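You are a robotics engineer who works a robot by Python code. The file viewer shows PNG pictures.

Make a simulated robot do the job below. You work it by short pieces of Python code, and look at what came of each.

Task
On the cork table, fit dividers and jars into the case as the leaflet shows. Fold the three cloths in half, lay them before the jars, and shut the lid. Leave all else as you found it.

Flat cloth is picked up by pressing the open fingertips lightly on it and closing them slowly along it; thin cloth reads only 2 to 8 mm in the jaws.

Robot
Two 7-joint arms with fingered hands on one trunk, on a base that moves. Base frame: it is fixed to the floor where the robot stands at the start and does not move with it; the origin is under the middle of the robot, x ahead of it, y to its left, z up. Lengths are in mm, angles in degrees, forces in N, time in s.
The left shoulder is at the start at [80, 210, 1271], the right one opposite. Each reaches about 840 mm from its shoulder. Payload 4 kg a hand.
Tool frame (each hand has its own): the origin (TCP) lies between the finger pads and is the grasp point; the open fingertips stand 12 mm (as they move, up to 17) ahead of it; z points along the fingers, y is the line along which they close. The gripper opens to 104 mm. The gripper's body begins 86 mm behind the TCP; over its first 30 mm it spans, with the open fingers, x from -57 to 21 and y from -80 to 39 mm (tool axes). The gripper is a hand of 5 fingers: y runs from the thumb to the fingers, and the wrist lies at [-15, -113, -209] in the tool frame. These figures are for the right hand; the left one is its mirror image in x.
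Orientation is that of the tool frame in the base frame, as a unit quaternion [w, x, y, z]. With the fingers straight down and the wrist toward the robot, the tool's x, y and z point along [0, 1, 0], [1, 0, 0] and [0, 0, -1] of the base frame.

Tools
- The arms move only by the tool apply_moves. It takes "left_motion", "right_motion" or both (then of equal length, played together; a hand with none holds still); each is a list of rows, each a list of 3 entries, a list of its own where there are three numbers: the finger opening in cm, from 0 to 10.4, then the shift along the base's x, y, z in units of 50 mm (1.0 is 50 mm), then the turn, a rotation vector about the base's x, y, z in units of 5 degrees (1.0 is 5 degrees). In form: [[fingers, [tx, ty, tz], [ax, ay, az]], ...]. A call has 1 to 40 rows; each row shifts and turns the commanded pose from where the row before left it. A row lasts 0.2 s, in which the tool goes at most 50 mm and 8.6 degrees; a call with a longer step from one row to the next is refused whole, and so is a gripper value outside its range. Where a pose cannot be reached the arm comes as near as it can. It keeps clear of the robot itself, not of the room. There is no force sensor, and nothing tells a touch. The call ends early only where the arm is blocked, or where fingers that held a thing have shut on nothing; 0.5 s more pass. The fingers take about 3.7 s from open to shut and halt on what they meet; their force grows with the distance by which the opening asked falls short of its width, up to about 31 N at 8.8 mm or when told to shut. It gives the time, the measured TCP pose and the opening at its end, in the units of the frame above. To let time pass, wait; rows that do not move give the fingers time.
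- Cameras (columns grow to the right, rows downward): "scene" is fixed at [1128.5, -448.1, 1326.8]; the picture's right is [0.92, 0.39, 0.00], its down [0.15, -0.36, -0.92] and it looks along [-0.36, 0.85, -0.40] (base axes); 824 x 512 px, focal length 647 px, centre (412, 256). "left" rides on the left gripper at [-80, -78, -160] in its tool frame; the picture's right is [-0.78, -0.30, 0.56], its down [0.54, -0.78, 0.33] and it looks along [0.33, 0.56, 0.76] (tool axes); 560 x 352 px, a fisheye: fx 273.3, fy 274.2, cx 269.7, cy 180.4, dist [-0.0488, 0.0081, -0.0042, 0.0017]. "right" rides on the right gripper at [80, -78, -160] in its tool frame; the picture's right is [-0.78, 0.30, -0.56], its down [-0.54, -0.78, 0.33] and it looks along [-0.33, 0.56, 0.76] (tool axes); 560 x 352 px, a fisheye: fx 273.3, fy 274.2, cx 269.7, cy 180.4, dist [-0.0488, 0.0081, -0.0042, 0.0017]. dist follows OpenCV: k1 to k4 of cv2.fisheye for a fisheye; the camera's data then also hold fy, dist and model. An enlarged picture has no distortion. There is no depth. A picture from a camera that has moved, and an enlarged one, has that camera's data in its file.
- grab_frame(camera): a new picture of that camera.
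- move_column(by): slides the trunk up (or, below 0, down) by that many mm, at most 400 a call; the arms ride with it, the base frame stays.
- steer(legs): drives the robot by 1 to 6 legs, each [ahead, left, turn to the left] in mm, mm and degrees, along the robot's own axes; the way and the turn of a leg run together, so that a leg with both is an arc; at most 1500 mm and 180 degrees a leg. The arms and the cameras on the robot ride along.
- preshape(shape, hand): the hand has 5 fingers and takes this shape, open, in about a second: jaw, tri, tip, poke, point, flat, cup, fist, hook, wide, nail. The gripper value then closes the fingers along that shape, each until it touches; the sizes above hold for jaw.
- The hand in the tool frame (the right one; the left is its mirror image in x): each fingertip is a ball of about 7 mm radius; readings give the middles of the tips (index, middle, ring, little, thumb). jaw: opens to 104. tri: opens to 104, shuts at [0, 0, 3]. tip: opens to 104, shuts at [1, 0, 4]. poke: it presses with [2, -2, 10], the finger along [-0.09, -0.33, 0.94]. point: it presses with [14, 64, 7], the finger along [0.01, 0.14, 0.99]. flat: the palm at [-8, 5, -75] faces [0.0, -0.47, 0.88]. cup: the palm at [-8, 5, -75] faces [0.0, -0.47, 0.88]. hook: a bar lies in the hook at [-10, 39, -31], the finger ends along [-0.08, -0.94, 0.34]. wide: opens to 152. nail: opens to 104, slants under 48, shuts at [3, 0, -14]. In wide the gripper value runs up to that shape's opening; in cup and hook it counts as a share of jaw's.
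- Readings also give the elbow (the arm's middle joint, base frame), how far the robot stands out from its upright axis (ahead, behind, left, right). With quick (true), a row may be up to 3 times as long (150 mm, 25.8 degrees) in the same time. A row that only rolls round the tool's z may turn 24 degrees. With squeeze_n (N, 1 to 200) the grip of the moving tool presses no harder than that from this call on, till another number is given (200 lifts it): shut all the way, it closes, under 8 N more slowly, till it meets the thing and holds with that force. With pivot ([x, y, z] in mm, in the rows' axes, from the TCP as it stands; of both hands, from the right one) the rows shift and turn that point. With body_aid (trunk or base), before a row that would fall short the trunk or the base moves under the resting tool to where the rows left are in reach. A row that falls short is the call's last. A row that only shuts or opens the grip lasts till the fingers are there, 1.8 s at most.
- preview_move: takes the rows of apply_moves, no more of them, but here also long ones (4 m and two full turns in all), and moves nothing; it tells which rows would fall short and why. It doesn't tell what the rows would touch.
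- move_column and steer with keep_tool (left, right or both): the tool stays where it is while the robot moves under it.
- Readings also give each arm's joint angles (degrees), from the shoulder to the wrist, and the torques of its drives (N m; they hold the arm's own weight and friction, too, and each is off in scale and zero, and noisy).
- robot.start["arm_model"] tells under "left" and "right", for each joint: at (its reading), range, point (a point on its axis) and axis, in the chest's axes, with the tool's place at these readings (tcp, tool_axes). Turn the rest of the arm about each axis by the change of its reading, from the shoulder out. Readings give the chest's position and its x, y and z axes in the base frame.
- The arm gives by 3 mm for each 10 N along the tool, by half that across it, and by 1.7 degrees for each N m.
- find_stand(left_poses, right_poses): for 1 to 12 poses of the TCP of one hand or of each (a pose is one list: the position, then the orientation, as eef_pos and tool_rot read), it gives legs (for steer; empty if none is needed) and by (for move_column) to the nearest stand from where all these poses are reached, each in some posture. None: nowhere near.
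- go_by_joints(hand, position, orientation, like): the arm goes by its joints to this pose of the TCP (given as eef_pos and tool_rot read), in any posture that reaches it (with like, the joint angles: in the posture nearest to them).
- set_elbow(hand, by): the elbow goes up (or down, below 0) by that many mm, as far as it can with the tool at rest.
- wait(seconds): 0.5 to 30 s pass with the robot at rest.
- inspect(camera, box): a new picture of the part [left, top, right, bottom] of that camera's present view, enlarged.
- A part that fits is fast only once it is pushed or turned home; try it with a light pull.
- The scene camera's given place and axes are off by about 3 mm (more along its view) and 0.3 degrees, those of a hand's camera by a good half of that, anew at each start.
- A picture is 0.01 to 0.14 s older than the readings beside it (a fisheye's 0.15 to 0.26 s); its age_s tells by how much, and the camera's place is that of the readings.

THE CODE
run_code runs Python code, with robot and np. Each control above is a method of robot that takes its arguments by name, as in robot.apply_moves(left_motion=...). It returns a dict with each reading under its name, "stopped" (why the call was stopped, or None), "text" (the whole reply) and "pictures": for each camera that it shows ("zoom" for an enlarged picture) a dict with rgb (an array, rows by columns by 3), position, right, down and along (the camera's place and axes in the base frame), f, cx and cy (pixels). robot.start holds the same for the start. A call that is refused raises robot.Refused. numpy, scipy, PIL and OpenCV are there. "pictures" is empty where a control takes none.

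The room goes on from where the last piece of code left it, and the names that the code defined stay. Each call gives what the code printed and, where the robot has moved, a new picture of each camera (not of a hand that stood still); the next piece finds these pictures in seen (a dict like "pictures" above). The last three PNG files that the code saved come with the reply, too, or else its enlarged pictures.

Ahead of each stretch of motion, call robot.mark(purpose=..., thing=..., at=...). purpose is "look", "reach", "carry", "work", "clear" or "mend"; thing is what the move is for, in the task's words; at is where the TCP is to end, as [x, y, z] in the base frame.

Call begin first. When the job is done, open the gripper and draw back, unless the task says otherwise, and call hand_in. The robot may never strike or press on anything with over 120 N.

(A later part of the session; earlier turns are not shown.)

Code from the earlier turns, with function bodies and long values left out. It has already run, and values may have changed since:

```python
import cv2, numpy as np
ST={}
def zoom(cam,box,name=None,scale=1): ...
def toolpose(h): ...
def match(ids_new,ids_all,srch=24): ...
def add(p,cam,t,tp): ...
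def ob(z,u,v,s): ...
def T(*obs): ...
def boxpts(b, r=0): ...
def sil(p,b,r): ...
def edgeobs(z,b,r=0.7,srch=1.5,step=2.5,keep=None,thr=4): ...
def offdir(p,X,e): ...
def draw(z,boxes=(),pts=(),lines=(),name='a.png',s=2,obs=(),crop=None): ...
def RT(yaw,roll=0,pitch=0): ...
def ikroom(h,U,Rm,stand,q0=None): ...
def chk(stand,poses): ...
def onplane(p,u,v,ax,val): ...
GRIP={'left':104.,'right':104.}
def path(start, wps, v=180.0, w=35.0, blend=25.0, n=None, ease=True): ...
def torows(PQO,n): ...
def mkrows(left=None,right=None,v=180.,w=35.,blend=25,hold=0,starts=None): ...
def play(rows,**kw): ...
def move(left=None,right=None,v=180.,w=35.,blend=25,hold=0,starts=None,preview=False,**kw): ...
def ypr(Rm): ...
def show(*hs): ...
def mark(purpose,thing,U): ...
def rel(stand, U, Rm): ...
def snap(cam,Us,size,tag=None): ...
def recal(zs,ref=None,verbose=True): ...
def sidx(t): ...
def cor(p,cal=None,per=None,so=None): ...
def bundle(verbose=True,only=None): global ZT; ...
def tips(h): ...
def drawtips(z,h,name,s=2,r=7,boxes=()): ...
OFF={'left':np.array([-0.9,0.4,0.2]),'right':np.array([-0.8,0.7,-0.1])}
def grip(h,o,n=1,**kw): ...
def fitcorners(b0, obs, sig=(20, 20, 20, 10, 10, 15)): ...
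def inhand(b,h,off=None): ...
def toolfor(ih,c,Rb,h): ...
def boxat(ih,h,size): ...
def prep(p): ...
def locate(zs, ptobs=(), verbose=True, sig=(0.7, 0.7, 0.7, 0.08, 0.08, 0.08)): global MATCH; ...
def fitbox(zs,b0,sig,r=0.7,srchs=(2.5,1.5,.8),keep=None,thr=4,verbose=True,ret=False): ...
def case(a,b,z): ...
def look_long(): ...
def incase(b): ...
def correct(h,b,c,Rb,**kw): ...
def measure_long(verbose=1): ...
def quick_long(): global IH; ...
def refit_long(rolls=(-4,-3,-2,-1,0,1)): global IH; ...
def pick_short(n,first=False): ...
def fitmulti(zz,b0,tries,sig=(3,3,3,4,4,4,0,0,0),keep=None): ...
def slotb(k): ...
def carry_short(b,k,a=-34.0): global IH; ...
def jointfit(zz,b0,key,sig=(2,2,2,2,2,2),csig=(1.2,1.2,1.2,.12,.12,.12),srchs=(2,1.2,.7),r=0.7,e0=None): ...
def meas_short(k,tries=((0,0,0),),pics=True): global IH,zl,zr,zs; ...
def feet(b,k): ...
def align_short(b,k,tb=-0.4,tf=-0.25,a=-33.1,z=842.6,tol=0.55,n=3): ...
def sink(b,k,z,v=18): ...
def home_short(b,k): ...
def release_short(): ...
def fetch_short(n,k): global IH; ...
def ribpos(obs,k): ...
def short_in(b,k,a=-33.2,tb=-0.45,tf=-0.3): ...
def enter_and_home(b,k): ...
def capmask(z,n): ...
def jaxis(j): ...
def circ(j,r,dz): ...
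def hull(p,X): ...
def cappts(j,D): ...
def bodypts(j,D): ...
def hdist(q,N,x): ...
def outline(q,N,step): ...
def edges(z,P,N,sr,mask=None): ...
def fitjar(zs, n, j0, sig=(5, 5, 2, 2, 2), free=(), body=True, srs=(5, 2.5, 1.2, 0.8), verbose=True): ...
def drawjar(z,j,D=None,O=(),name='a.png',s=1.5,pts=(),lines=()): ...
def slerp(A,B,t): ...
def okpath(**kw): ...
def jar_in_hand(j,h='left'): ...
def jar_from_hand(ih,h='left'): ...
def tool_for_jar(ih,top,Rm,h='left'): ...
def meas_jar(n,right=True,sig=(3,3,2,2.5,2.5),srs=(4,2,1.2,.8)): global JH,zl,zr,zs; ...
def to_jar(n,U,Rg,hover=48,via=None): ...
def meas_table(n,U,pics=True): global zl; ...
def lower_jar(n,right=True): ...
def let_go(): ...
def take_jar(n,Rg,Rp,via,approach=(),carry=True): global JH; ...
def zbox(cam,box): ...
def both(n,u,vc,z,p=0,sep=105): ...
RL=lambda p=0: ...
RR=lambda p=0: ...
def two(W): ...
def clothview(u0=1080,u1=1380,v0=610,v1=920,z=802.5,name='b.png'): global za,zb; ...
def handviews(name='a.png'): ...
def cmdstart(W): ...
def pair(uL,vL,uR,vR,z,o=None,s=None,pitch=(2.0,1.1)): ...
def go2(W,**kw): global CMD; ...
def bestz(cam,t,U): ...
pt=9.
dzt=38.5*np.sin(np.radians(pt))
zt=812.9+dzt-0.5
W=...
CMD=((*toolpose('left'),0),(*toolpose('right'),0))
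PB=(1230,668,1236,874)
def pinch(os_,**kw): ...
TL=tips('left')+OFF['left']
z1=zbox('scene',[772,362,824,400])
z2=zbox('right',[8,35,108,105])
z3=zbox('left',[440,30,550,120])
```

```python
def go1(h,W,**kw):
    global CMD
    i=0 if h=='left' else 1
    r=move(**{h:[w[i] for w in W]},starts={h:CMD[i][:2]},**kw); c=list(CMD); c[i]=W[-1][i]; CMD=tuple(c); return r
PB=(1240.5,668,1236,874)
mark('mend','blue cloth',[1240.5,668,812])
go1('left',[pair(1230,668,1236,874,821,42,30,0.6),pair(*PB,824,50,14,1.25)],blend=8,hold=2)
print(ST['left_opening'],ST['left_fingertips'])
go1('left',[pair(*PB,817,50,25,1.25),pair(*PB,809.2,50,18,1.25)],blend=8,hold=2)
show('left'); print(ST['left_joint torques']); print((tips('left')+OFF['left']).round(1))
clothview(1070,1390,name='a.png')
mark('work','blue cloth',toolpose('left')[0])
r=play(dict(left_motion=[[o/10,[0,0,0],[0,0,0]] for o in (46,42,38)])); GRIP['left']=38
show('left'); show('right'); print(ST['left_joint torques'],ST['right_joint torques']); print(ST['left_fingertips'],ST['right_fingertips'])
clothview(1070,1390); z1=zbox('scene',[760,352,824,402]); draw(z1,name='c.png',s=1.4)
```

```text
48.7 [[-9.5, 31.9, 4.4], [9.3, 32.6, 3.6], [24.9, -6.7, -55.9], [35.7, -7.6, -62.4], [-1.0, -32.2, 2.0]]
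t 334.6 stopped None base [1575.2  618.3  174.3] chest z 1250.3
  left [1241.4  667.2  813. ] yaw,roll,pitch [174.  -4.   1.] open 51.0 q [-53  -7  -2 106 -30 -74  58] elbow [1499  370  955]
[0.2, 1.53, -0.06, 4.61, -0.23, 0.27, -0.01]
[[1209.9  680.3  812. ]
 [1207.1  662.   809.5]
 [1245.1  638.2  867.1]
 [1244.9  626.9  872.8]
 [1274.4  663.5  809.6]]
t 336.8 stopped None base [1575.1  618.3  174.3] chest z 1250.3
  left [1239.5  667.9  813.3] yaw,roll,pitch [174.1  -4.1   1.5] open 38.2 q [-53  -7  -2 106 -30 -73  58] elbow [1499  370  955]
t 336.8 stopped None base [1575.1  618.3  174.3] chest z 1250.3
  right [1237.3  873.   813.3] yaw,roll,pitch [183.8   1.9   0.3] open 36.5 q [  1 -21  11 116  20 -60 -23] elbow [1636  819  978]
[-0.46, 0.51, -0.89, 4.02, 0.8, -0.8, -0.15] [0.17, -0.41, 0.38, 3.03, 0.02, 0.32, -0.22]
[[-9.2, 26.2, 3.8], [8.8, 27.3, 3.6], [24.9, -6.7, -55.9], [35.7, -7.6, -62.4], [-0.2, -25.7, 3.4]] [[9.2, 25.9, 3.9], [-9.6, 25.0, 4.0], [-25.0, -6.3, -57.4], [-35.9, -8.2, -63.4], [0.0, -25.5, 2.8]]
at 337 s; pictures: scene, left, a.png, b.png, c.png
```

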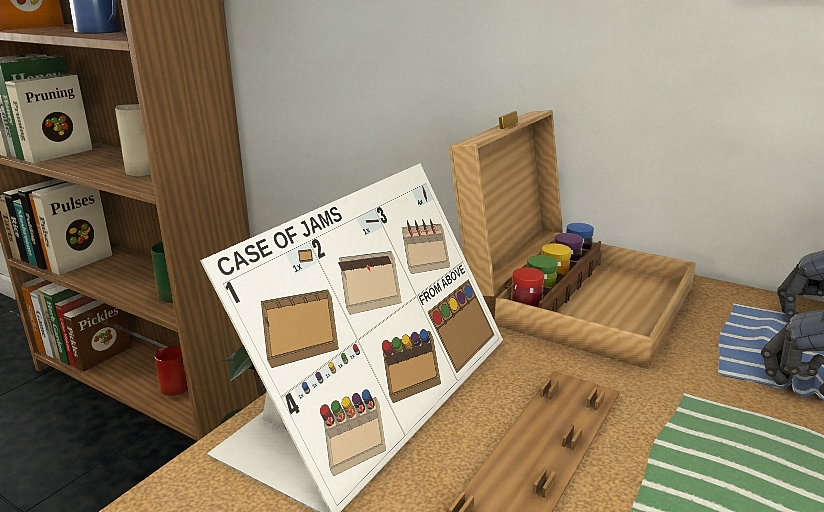

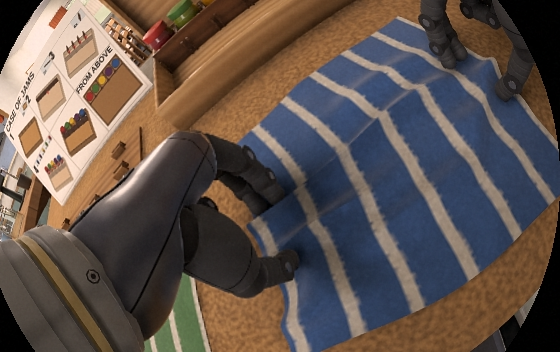

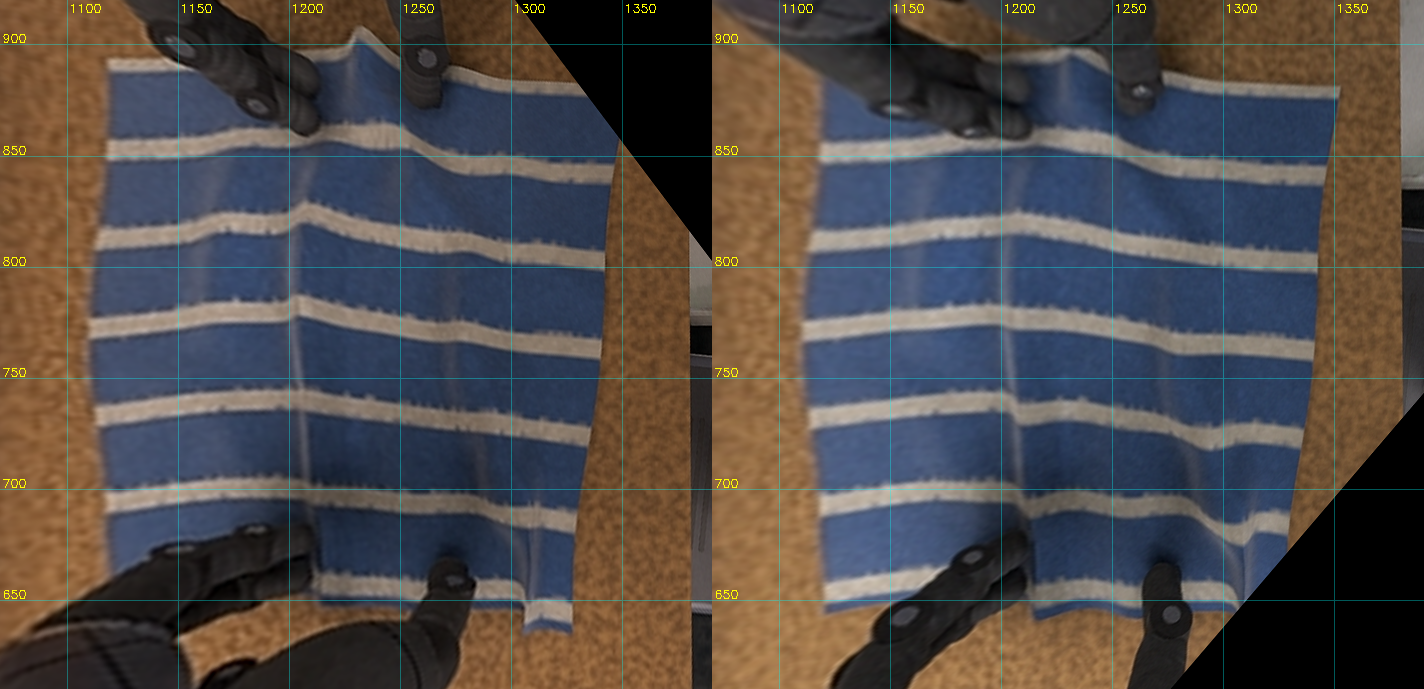

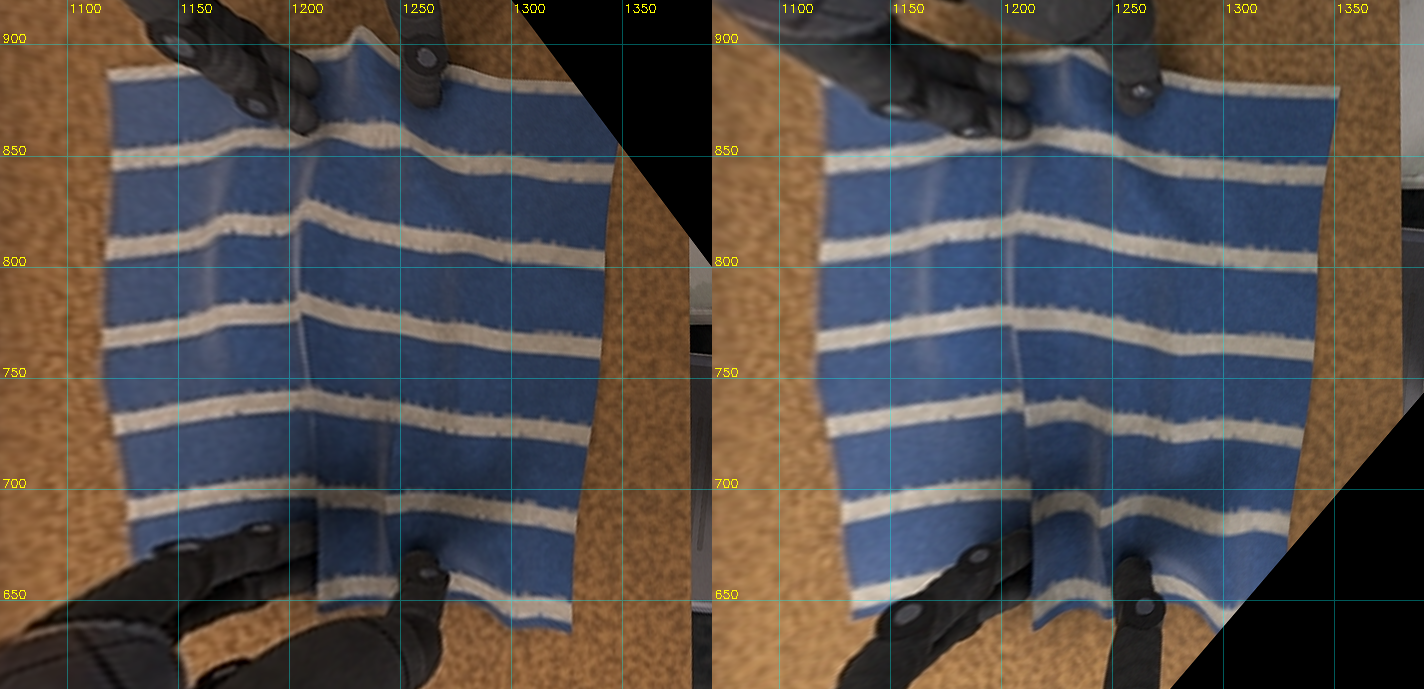

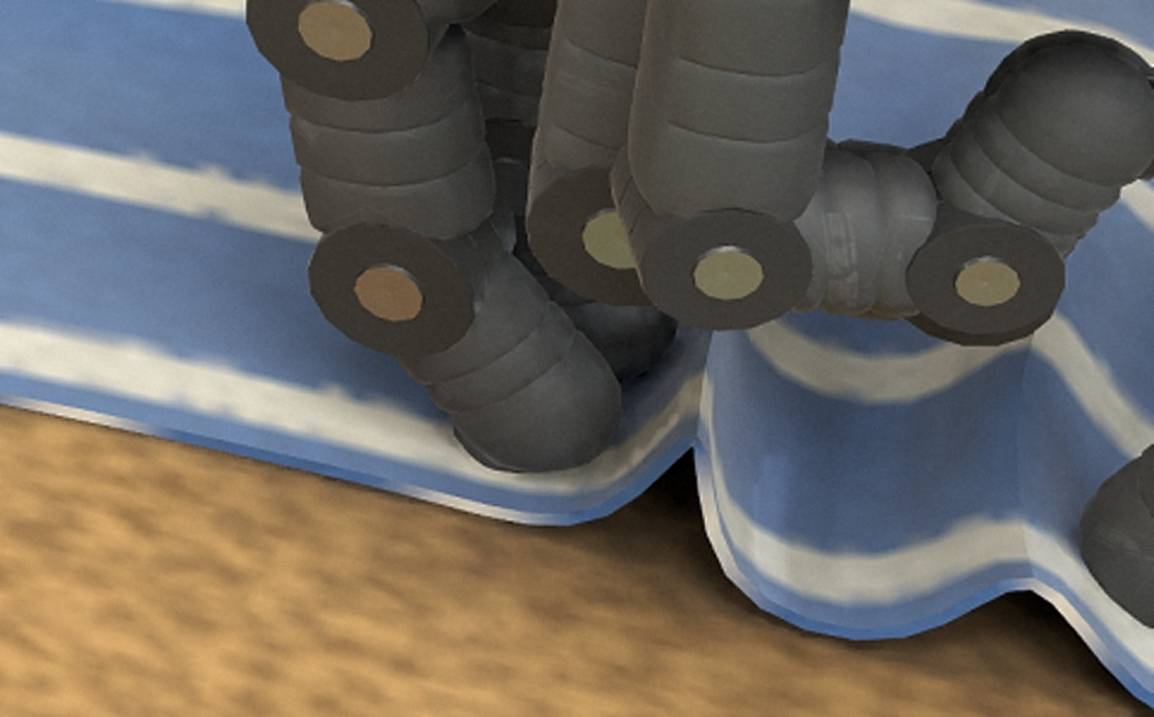

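```python
mark('work','blue cloth',toolpose('left')[0])
pinch([33,29,25,21,17,13,9,4])
show('left'); show('right'); print(ST['left_joint torques'],ST['right_joint torques']); print(ST['left_fingertips'],ST['right_fingertips'])
clothview(1070,1390); handviews('a.png'); z1=zbox('scene',[740,332,824,402]); draw(z1,name='c.png',s=1.4)
```

```text
t 339.8 stopped None base [1575.2  618.3  174.3] chest z 1250.3
  left [1239.4  668.2  812.3] yaw,roll,pitch [174.   -4.    1.7] open 11.1 q [-53  -8  -2 106 -30 -73  59] elbow [1499  369  956]
t 339.8 stopped None base [1575.2  618.3  174.3] chest z 1250.3
  right [1236.1  872.8  811.8] yaw,roll,pitch [183.8   1.9   0.6] open 10.1 q [  1 -22  11 115  20 -60 -24] elbow [1637  819  978]
[0.0, 0.41, -0.43, 4.65, 0.34, -0.7, -0.08] [0.3, -0.94, 0.93, 4.03, -0.08, -0.06, -0.22]
[[-7.7, 11.9, 3.3], [9.6, 13.0, 3.4], [24.9, -4.5, -65.9], [36.6, -5.6, -70.2], [-3.7, -5.0, 0.7]] [[7.7, 10.8, 3.3], [-8.8, 10.3, 1.4], [-24.9, -5.3, -64.3], [-36.7, -4.8, -70.3], [1.2, -4.8, 0.9]]
at 340 s; pictures: scene, right, left, b.png, a.png, c.png
```

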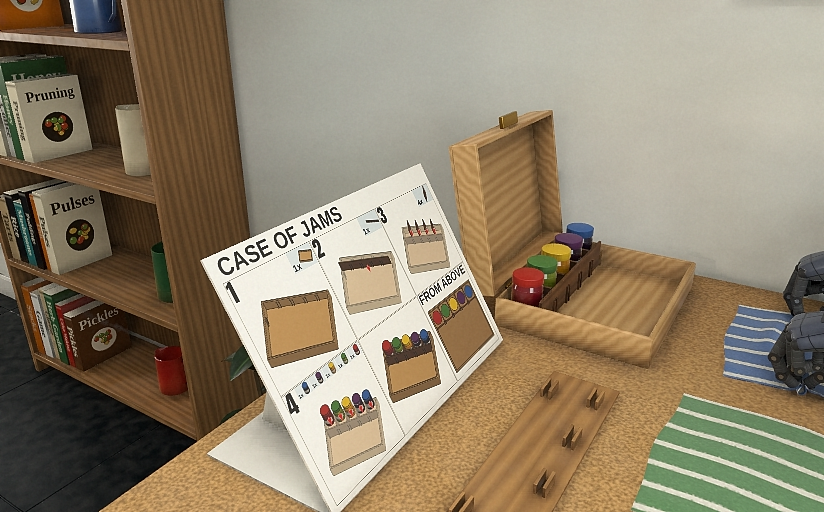

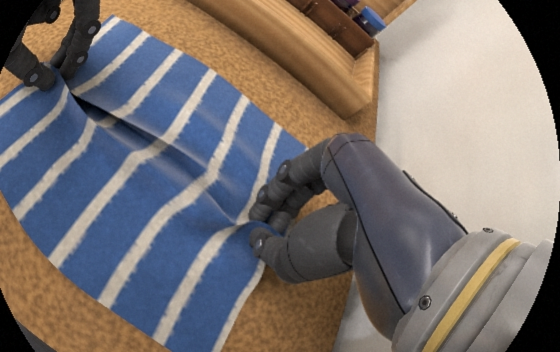

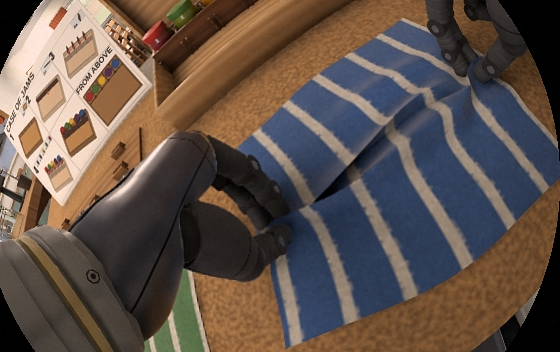

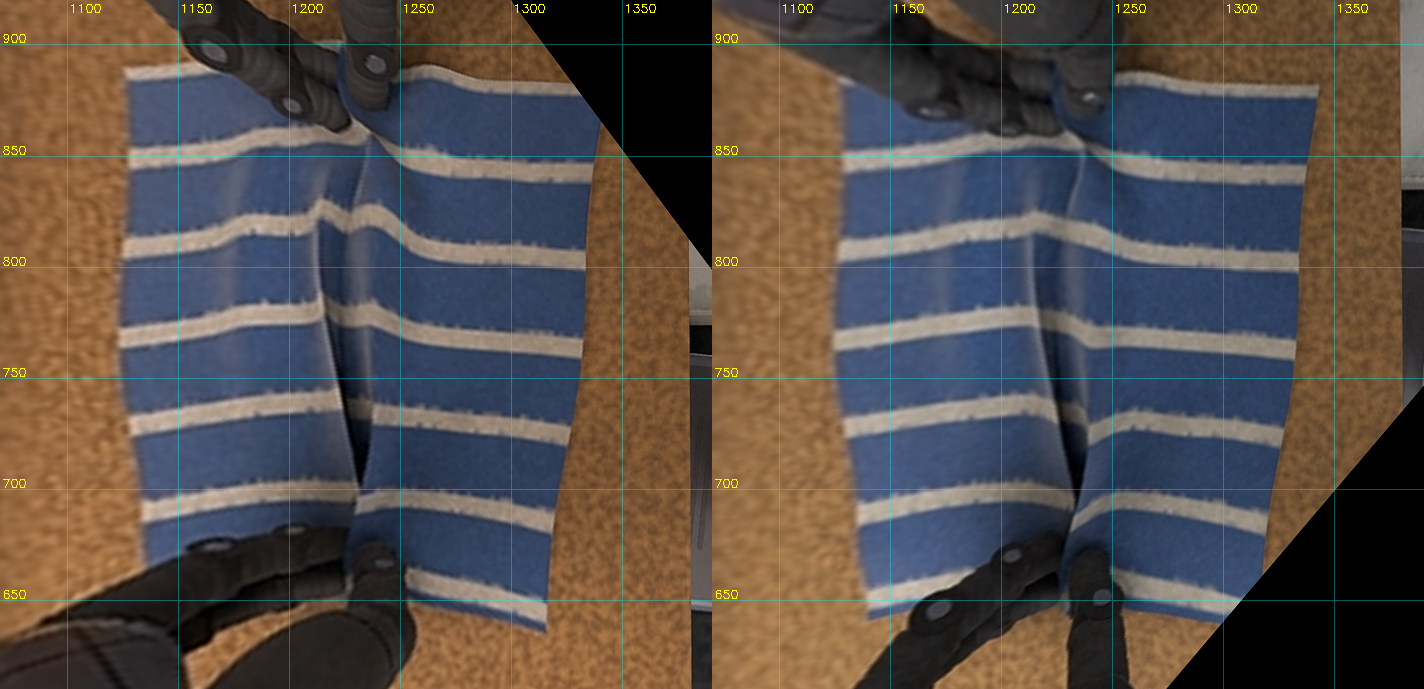

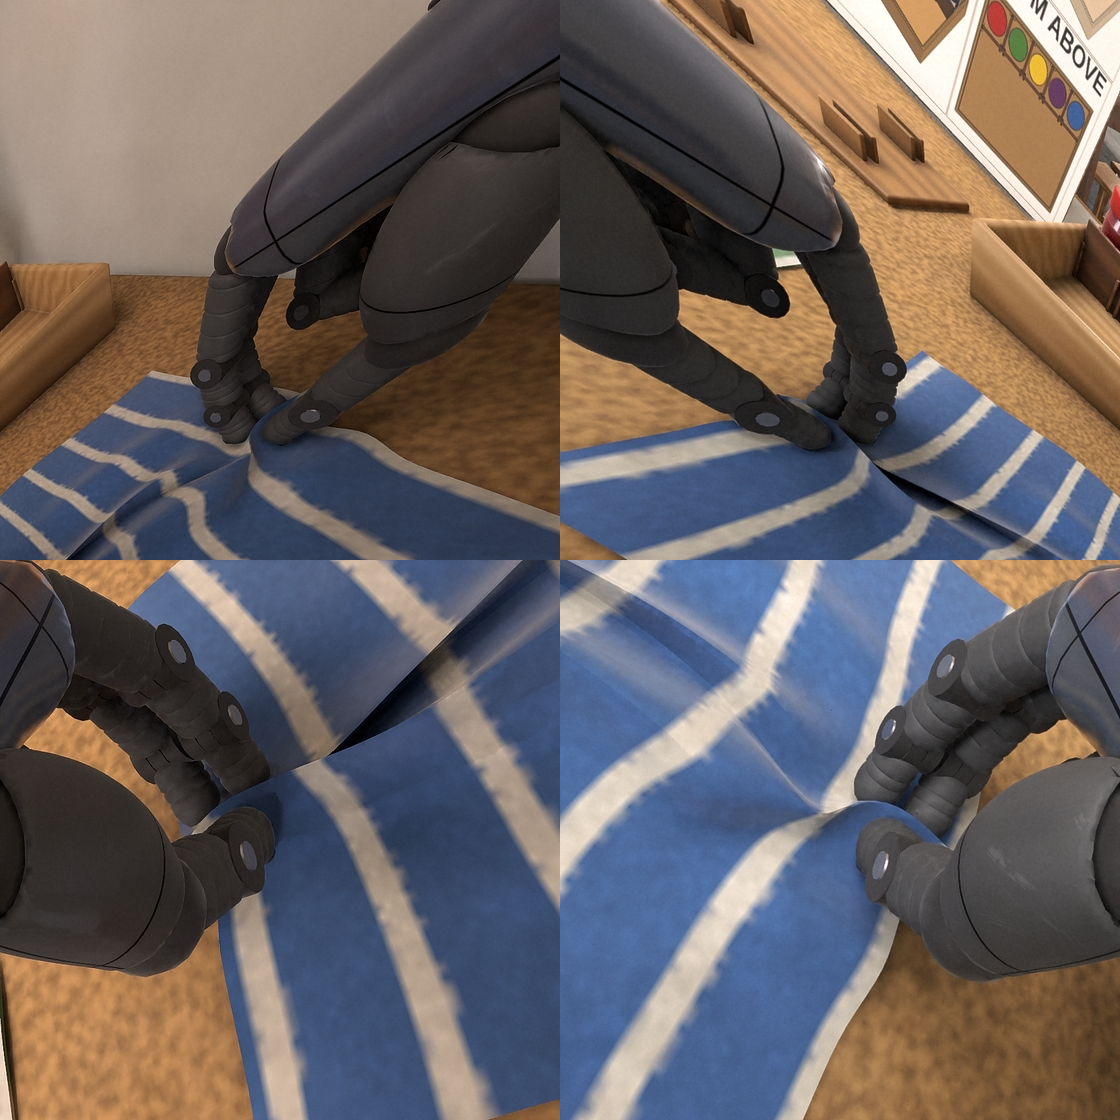

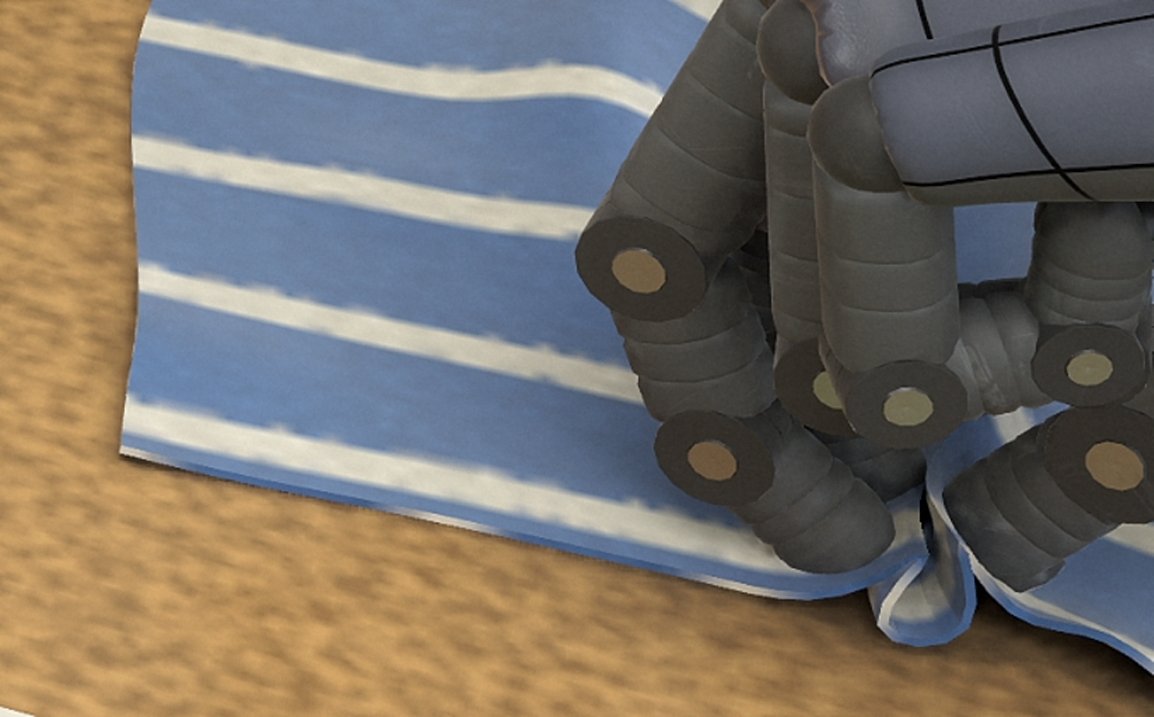

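```python
GRIP.update(left=0,right=0)
mark('work','blue cloth',[1225,660,935])
go2([pair(1240.5,668,1236,874,812,0,8,(1.25,0.2)),pair(1240,667,1236,875,835,0,35,(1.0,0.2)),pair(1238,665.5,1236,876,865,0,55,0.3)],blend=12,hold=1)
show('left'); show('right'); print(ST['left_fingertips'],ST['right_fingertips'])
clothview(1070,1390); handviews('a.png'); z1=zbox('scene',[700,280,824,402]); draw(z1,name='c.png',s=1.4)
```

```text
t 342.1 stopped None base [1575.2  618.3  174.3] chest z 1250.2
  left [1238.4  664.8  865.2] yaw,roll,pitch [174.   -3.8   0.5] open 10.9 q [-52  -4  -2 114 -28 -84  52] elbow [1490  386  952]
t 342.1 stopped None base [1575.2  618.3  174.3] chest z 1250.2
  right [1237.   875.   864.8] yaw,roll,pitch [183.8   2.    0.4] open 10.1 q [  1 -18  12 124  19 -72 -21] elbow [1621  820  972]
[[-7.8, 10.5, 2.9], [8.7, 8.3, 1.9], [24.9, -4.5, -65.9], [36.6, -5.6, -70.2], [-2.4, -2.2, 0.4]] [[8.2, 10.7, 3.5], [-8.9, 9.6, 2.9], [-24.9, -5.3, -64.3], [-36.7, -4.8, -70.3], [1.2, -4.8, 0.9]]
at 342 s; pictures: scene, right, left, b.png, a.png, c.png
```

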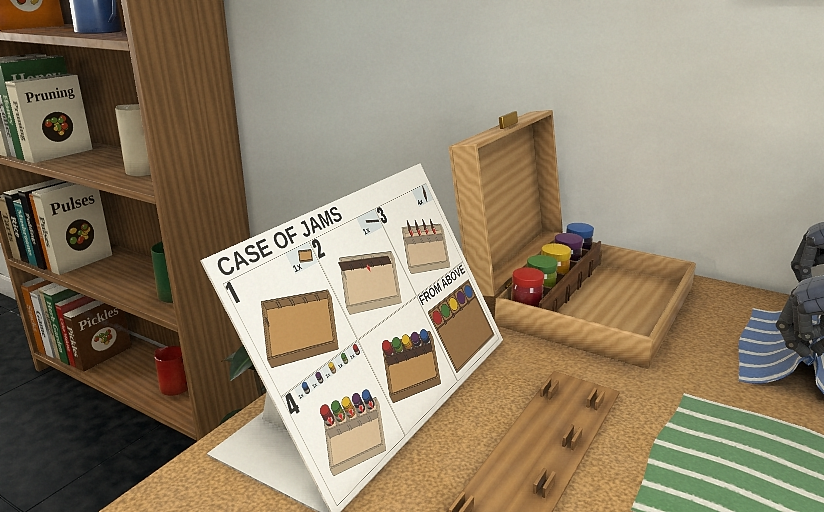

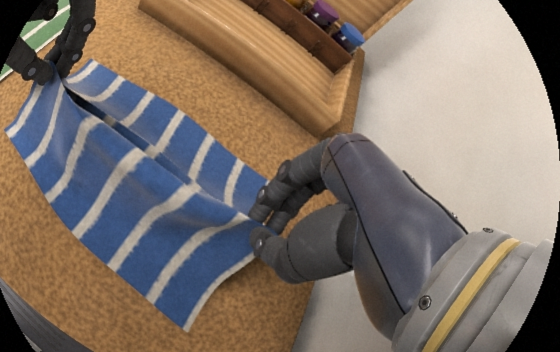

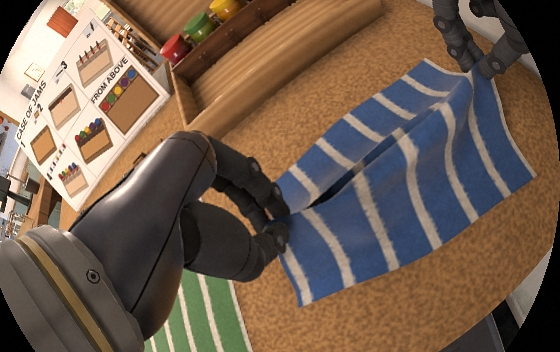

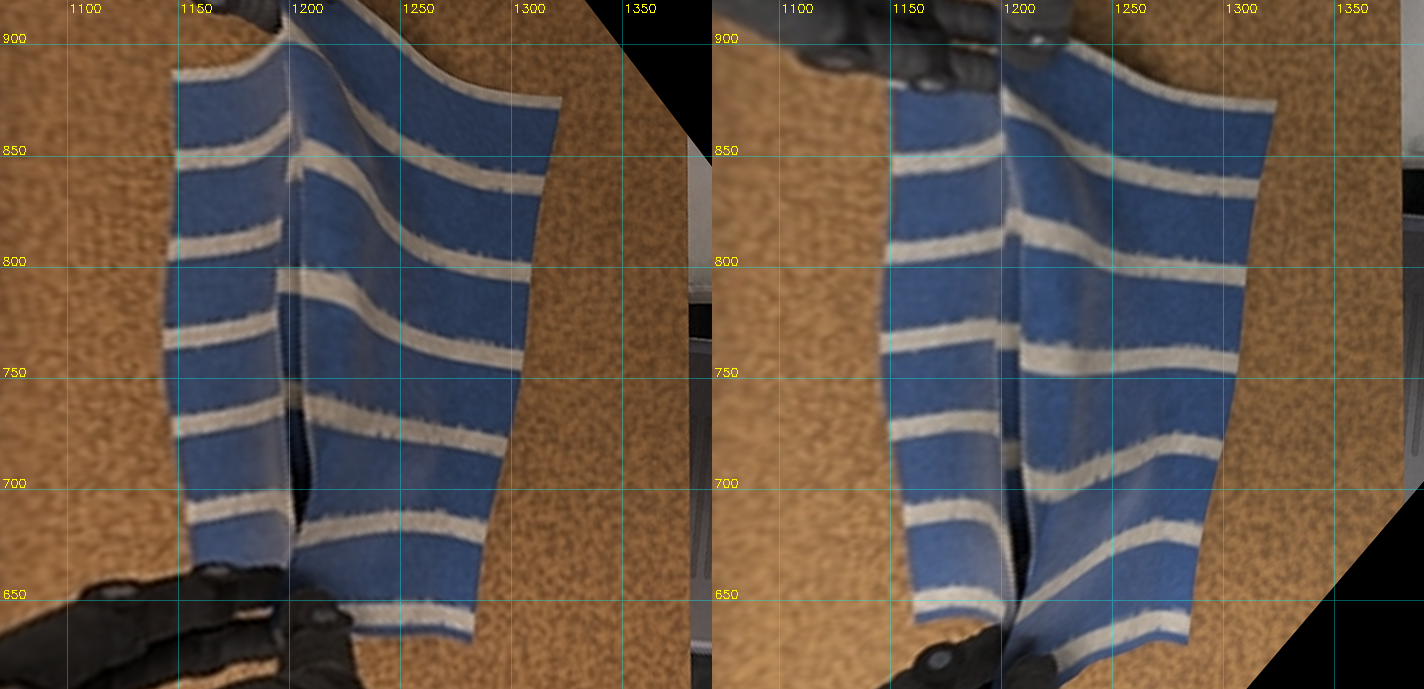

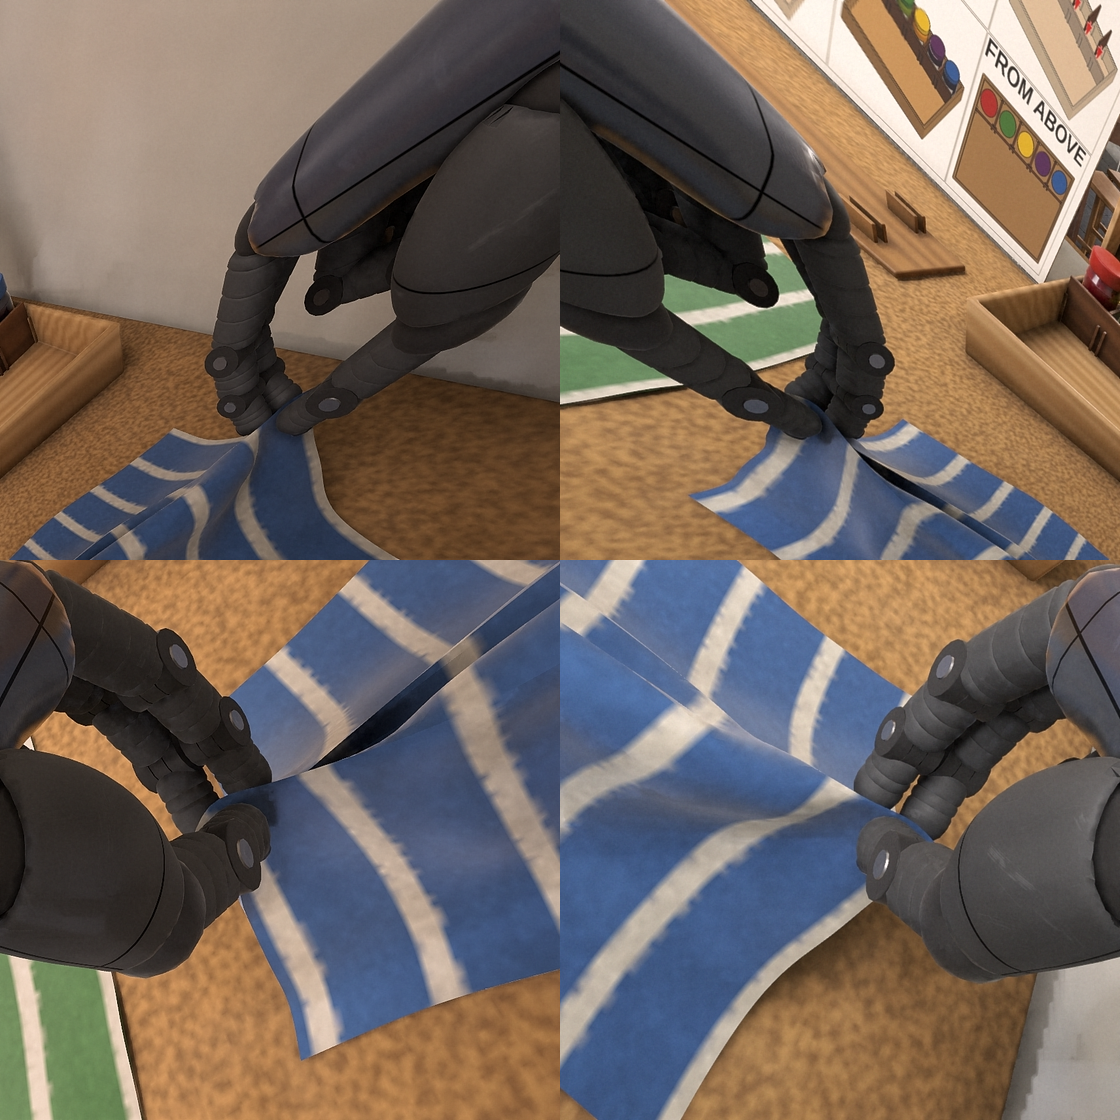

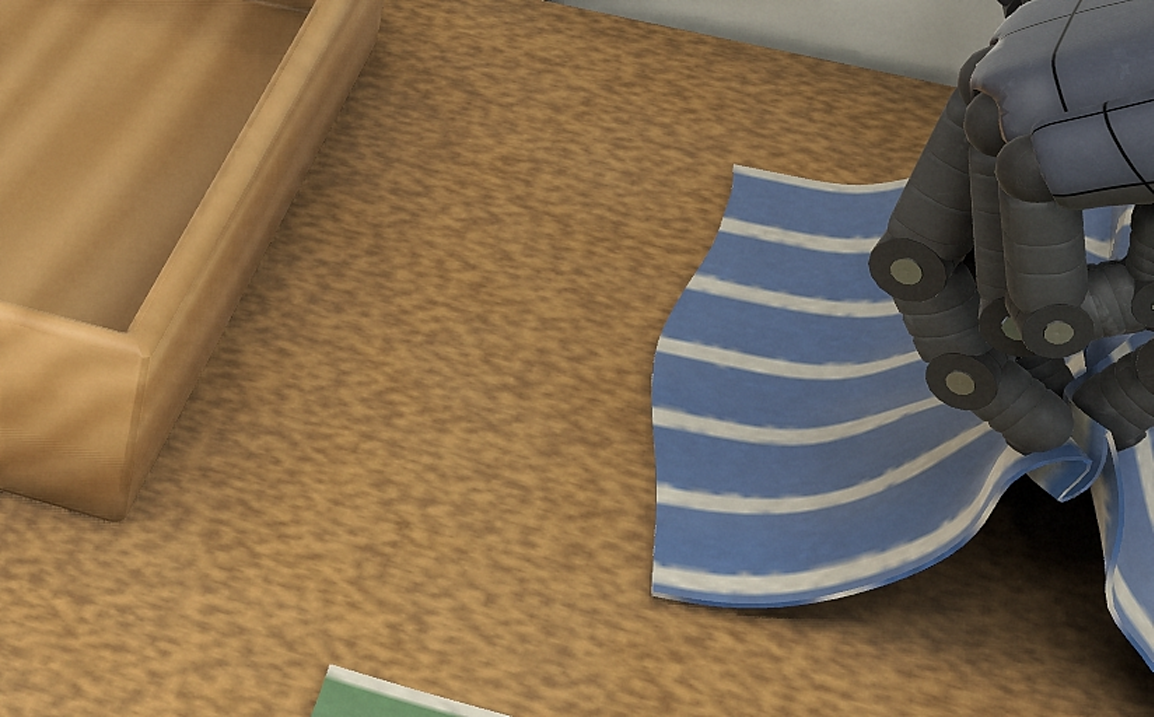

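```python
mark('carry','blue cloth',[935,655,826])
go2([pair(1232,663,1230,874,915,0,70,0),pair(1205,660,1205,871,940,0,70,0),pair(1115,655.5,1115,866.5,940,0,90,0)],blend=30,hold=3)
show('left'); show('right'); print(ST['left_fingertips'],ST['right_fingertips'])
z1=zbox('scene',[640,240,800,402]); draw(z1,name='c.png',s=1.6)
zoom('left',[240,0,560,352],'a.png',1.8); zoom('right',[0,0,320,352],'b.png',1.8)
```

```text
t 346.0 stopped None base [1575.2  618.3  174.3] chest z 1250.0
  left [1115.7  654.8  939.8] yaw,roll,pitch [174.   -3.9  -0.1] open 10.9 q [-41  19  10 107 -18 -90  26] elbow [1419  479  959]
t 346.0 stopped None base [1575.2  618.3  174.3] chest z 1250.0
  right [1116.   866.2  940. ] yaw,roll,pitch [183.8   2.    0.4] open 10.1 q [ -2  15  10 112   9 -91 -13] elbow [1454  837  955]
[[-7.8, 10.5, 2.9], [8.7, 8.3, 1.9], [24.9, -4.5, -65.9], [36.6, -5.6, -70.2], [-2.4, -2.2, 0.4]] [[8.2, 10.7, 3.5], [-8.9, 9.6, 2.9], [-24.9, -5.3, -64.3], [-36.7, -4.8, -70.3], [0.4, -4.9, -0.5]]
at 347 s; pictures: scene, right, left, c.png, a.png, b.png
```

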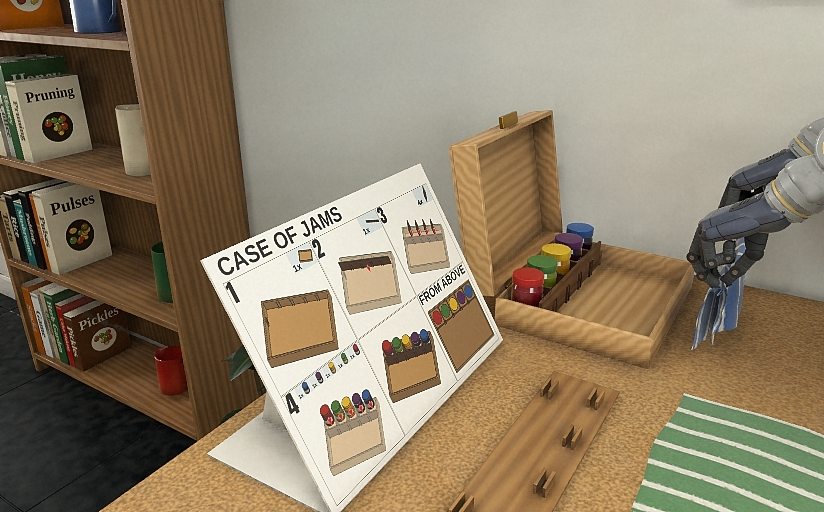

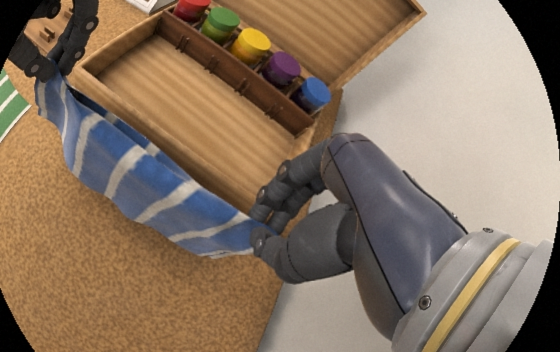

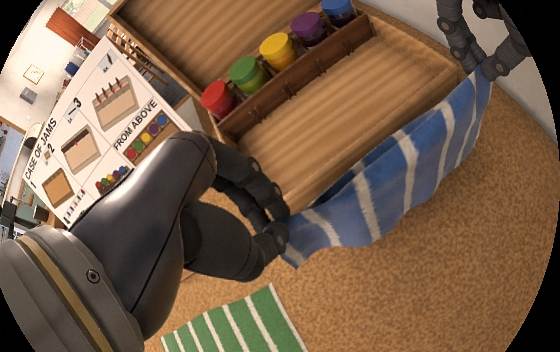

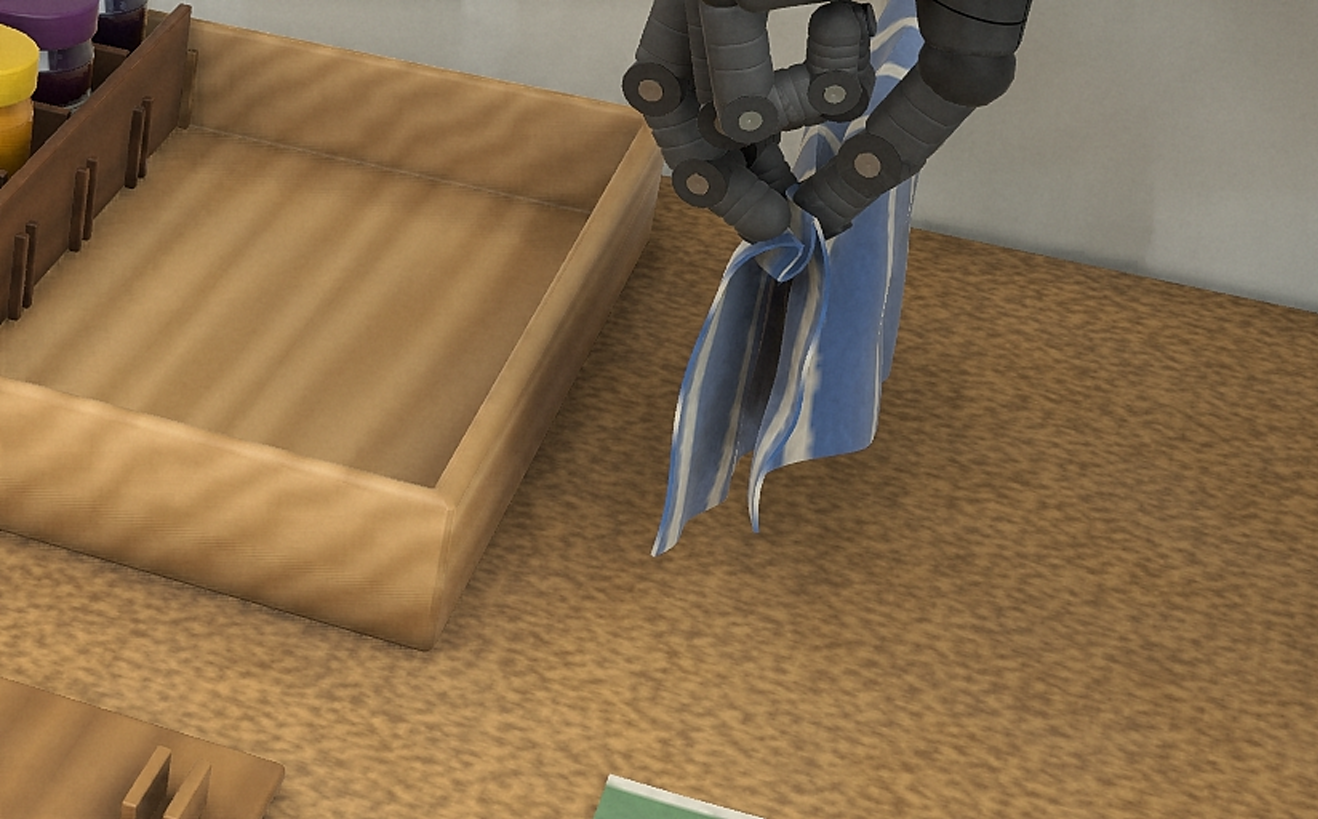

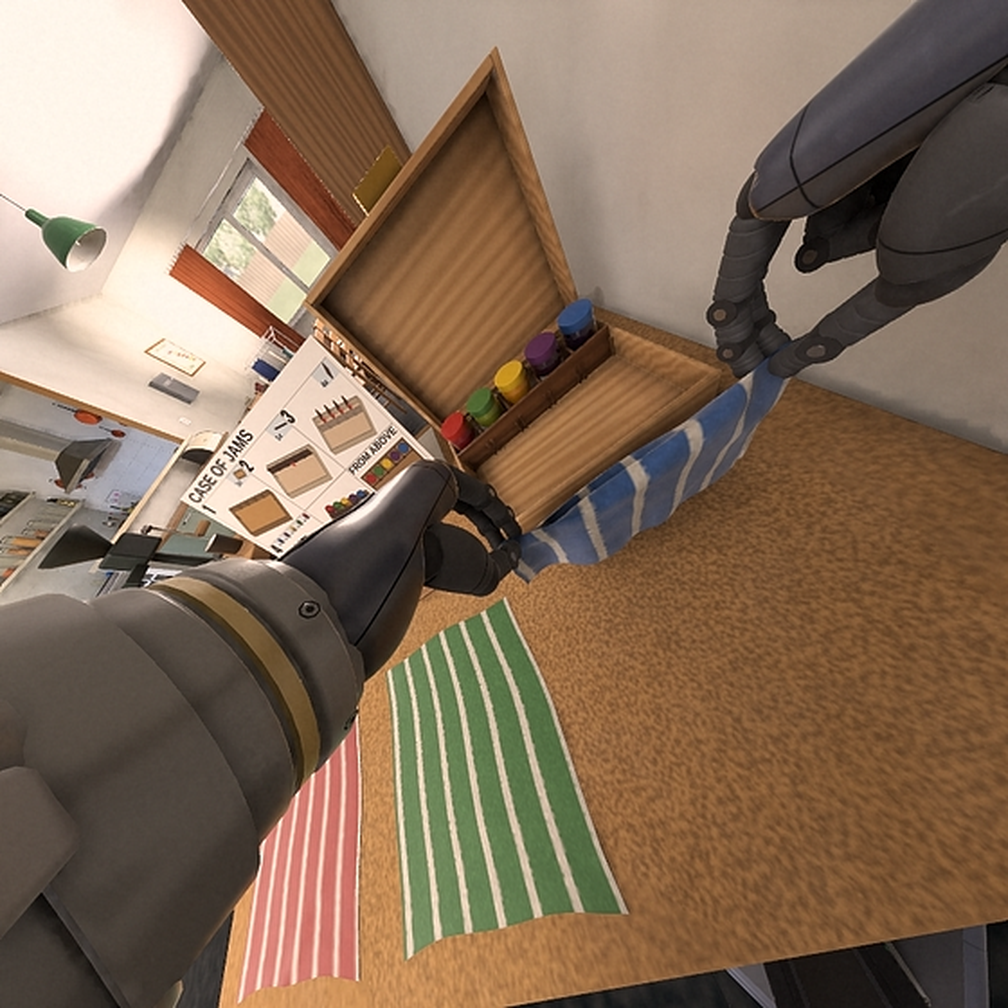

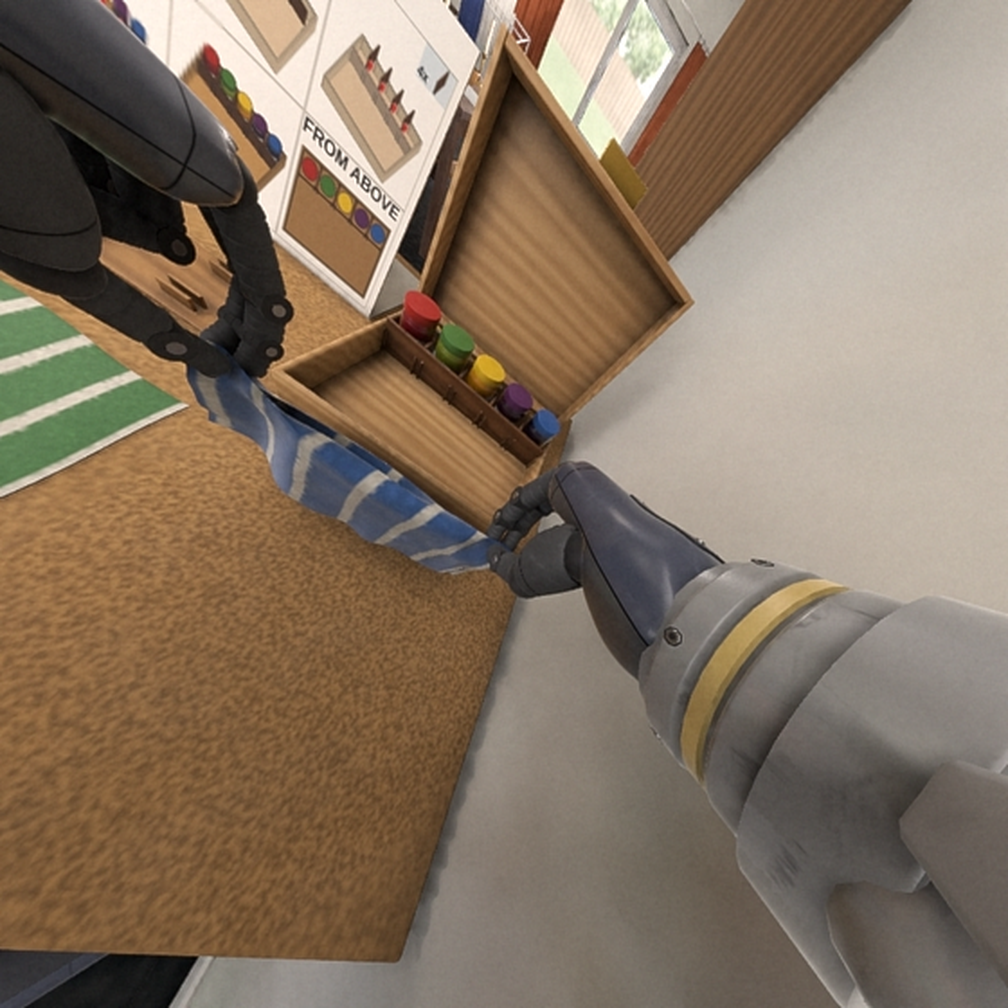

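```python
def inbox(u,z,o,s,p,sep=106.5): 
    vc=761.05+0.00716*(u-872.45); return pair(u+0.76,vc-sep,u-0.76,vc+sep,z,o,s,p)
W=[inbox(1040,936,0,90,2),inbox(992,908,0,75,6),inbox(955,862,0,60,10),inbox(934,838,0,45,12),inbox(923,829,0,30,12)]
rows=mkrows(**two(W),starts=cmdstart(CMD),blend=30,hold=2)[0]; r=robot.preview_move(**rows); print(len(rows['left_motion']),r['text'][:200])
if 'every row' in r['text']:
    mark('carry','blue cloth',W[-1][0][0]); go2(W,blend=30,hold=2)
    show('left'); show('right')
    z1=zbox('scene',[540,220,720,350]); draw(z1,name='c.png',s=1.6)
    clothview(850,1070,590,930,812,'a.png'); handviews('b.png')
```

```text
23 every row is in reach
left fingertips at the last pose, as now bent (base frame): [[1015.0, 495.0, 828.0], [1013.0, 478.0, 828.0], [1033.0, 451.0, 890.0], [1031.0, 439.0, 893.0], [1027.0, 485.0, 828.0
t 351.8 stopped None base [1575.2  618.3  174.3] chest z 1250.1
  left [924.1 654.8 828.1] yaw,roll,pitch [174.1  -4.   11.8] open 10.9 q [-27  31  12  61 -19 -44  23] elbow [1355  498  983]
t 351.8 stopped None base [1575.2  618.3  174.3] chest z 1250.1
  right [924.  867.9 829. ] yaw,roll,pitch [183.9   1.8  12.3] open 10.1 q [ -2  31   8  61  14 -45 -21] elbow [1375  842  982]
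at 352 s; pictures: scene, right, left, c.png, a.png, b.png
```

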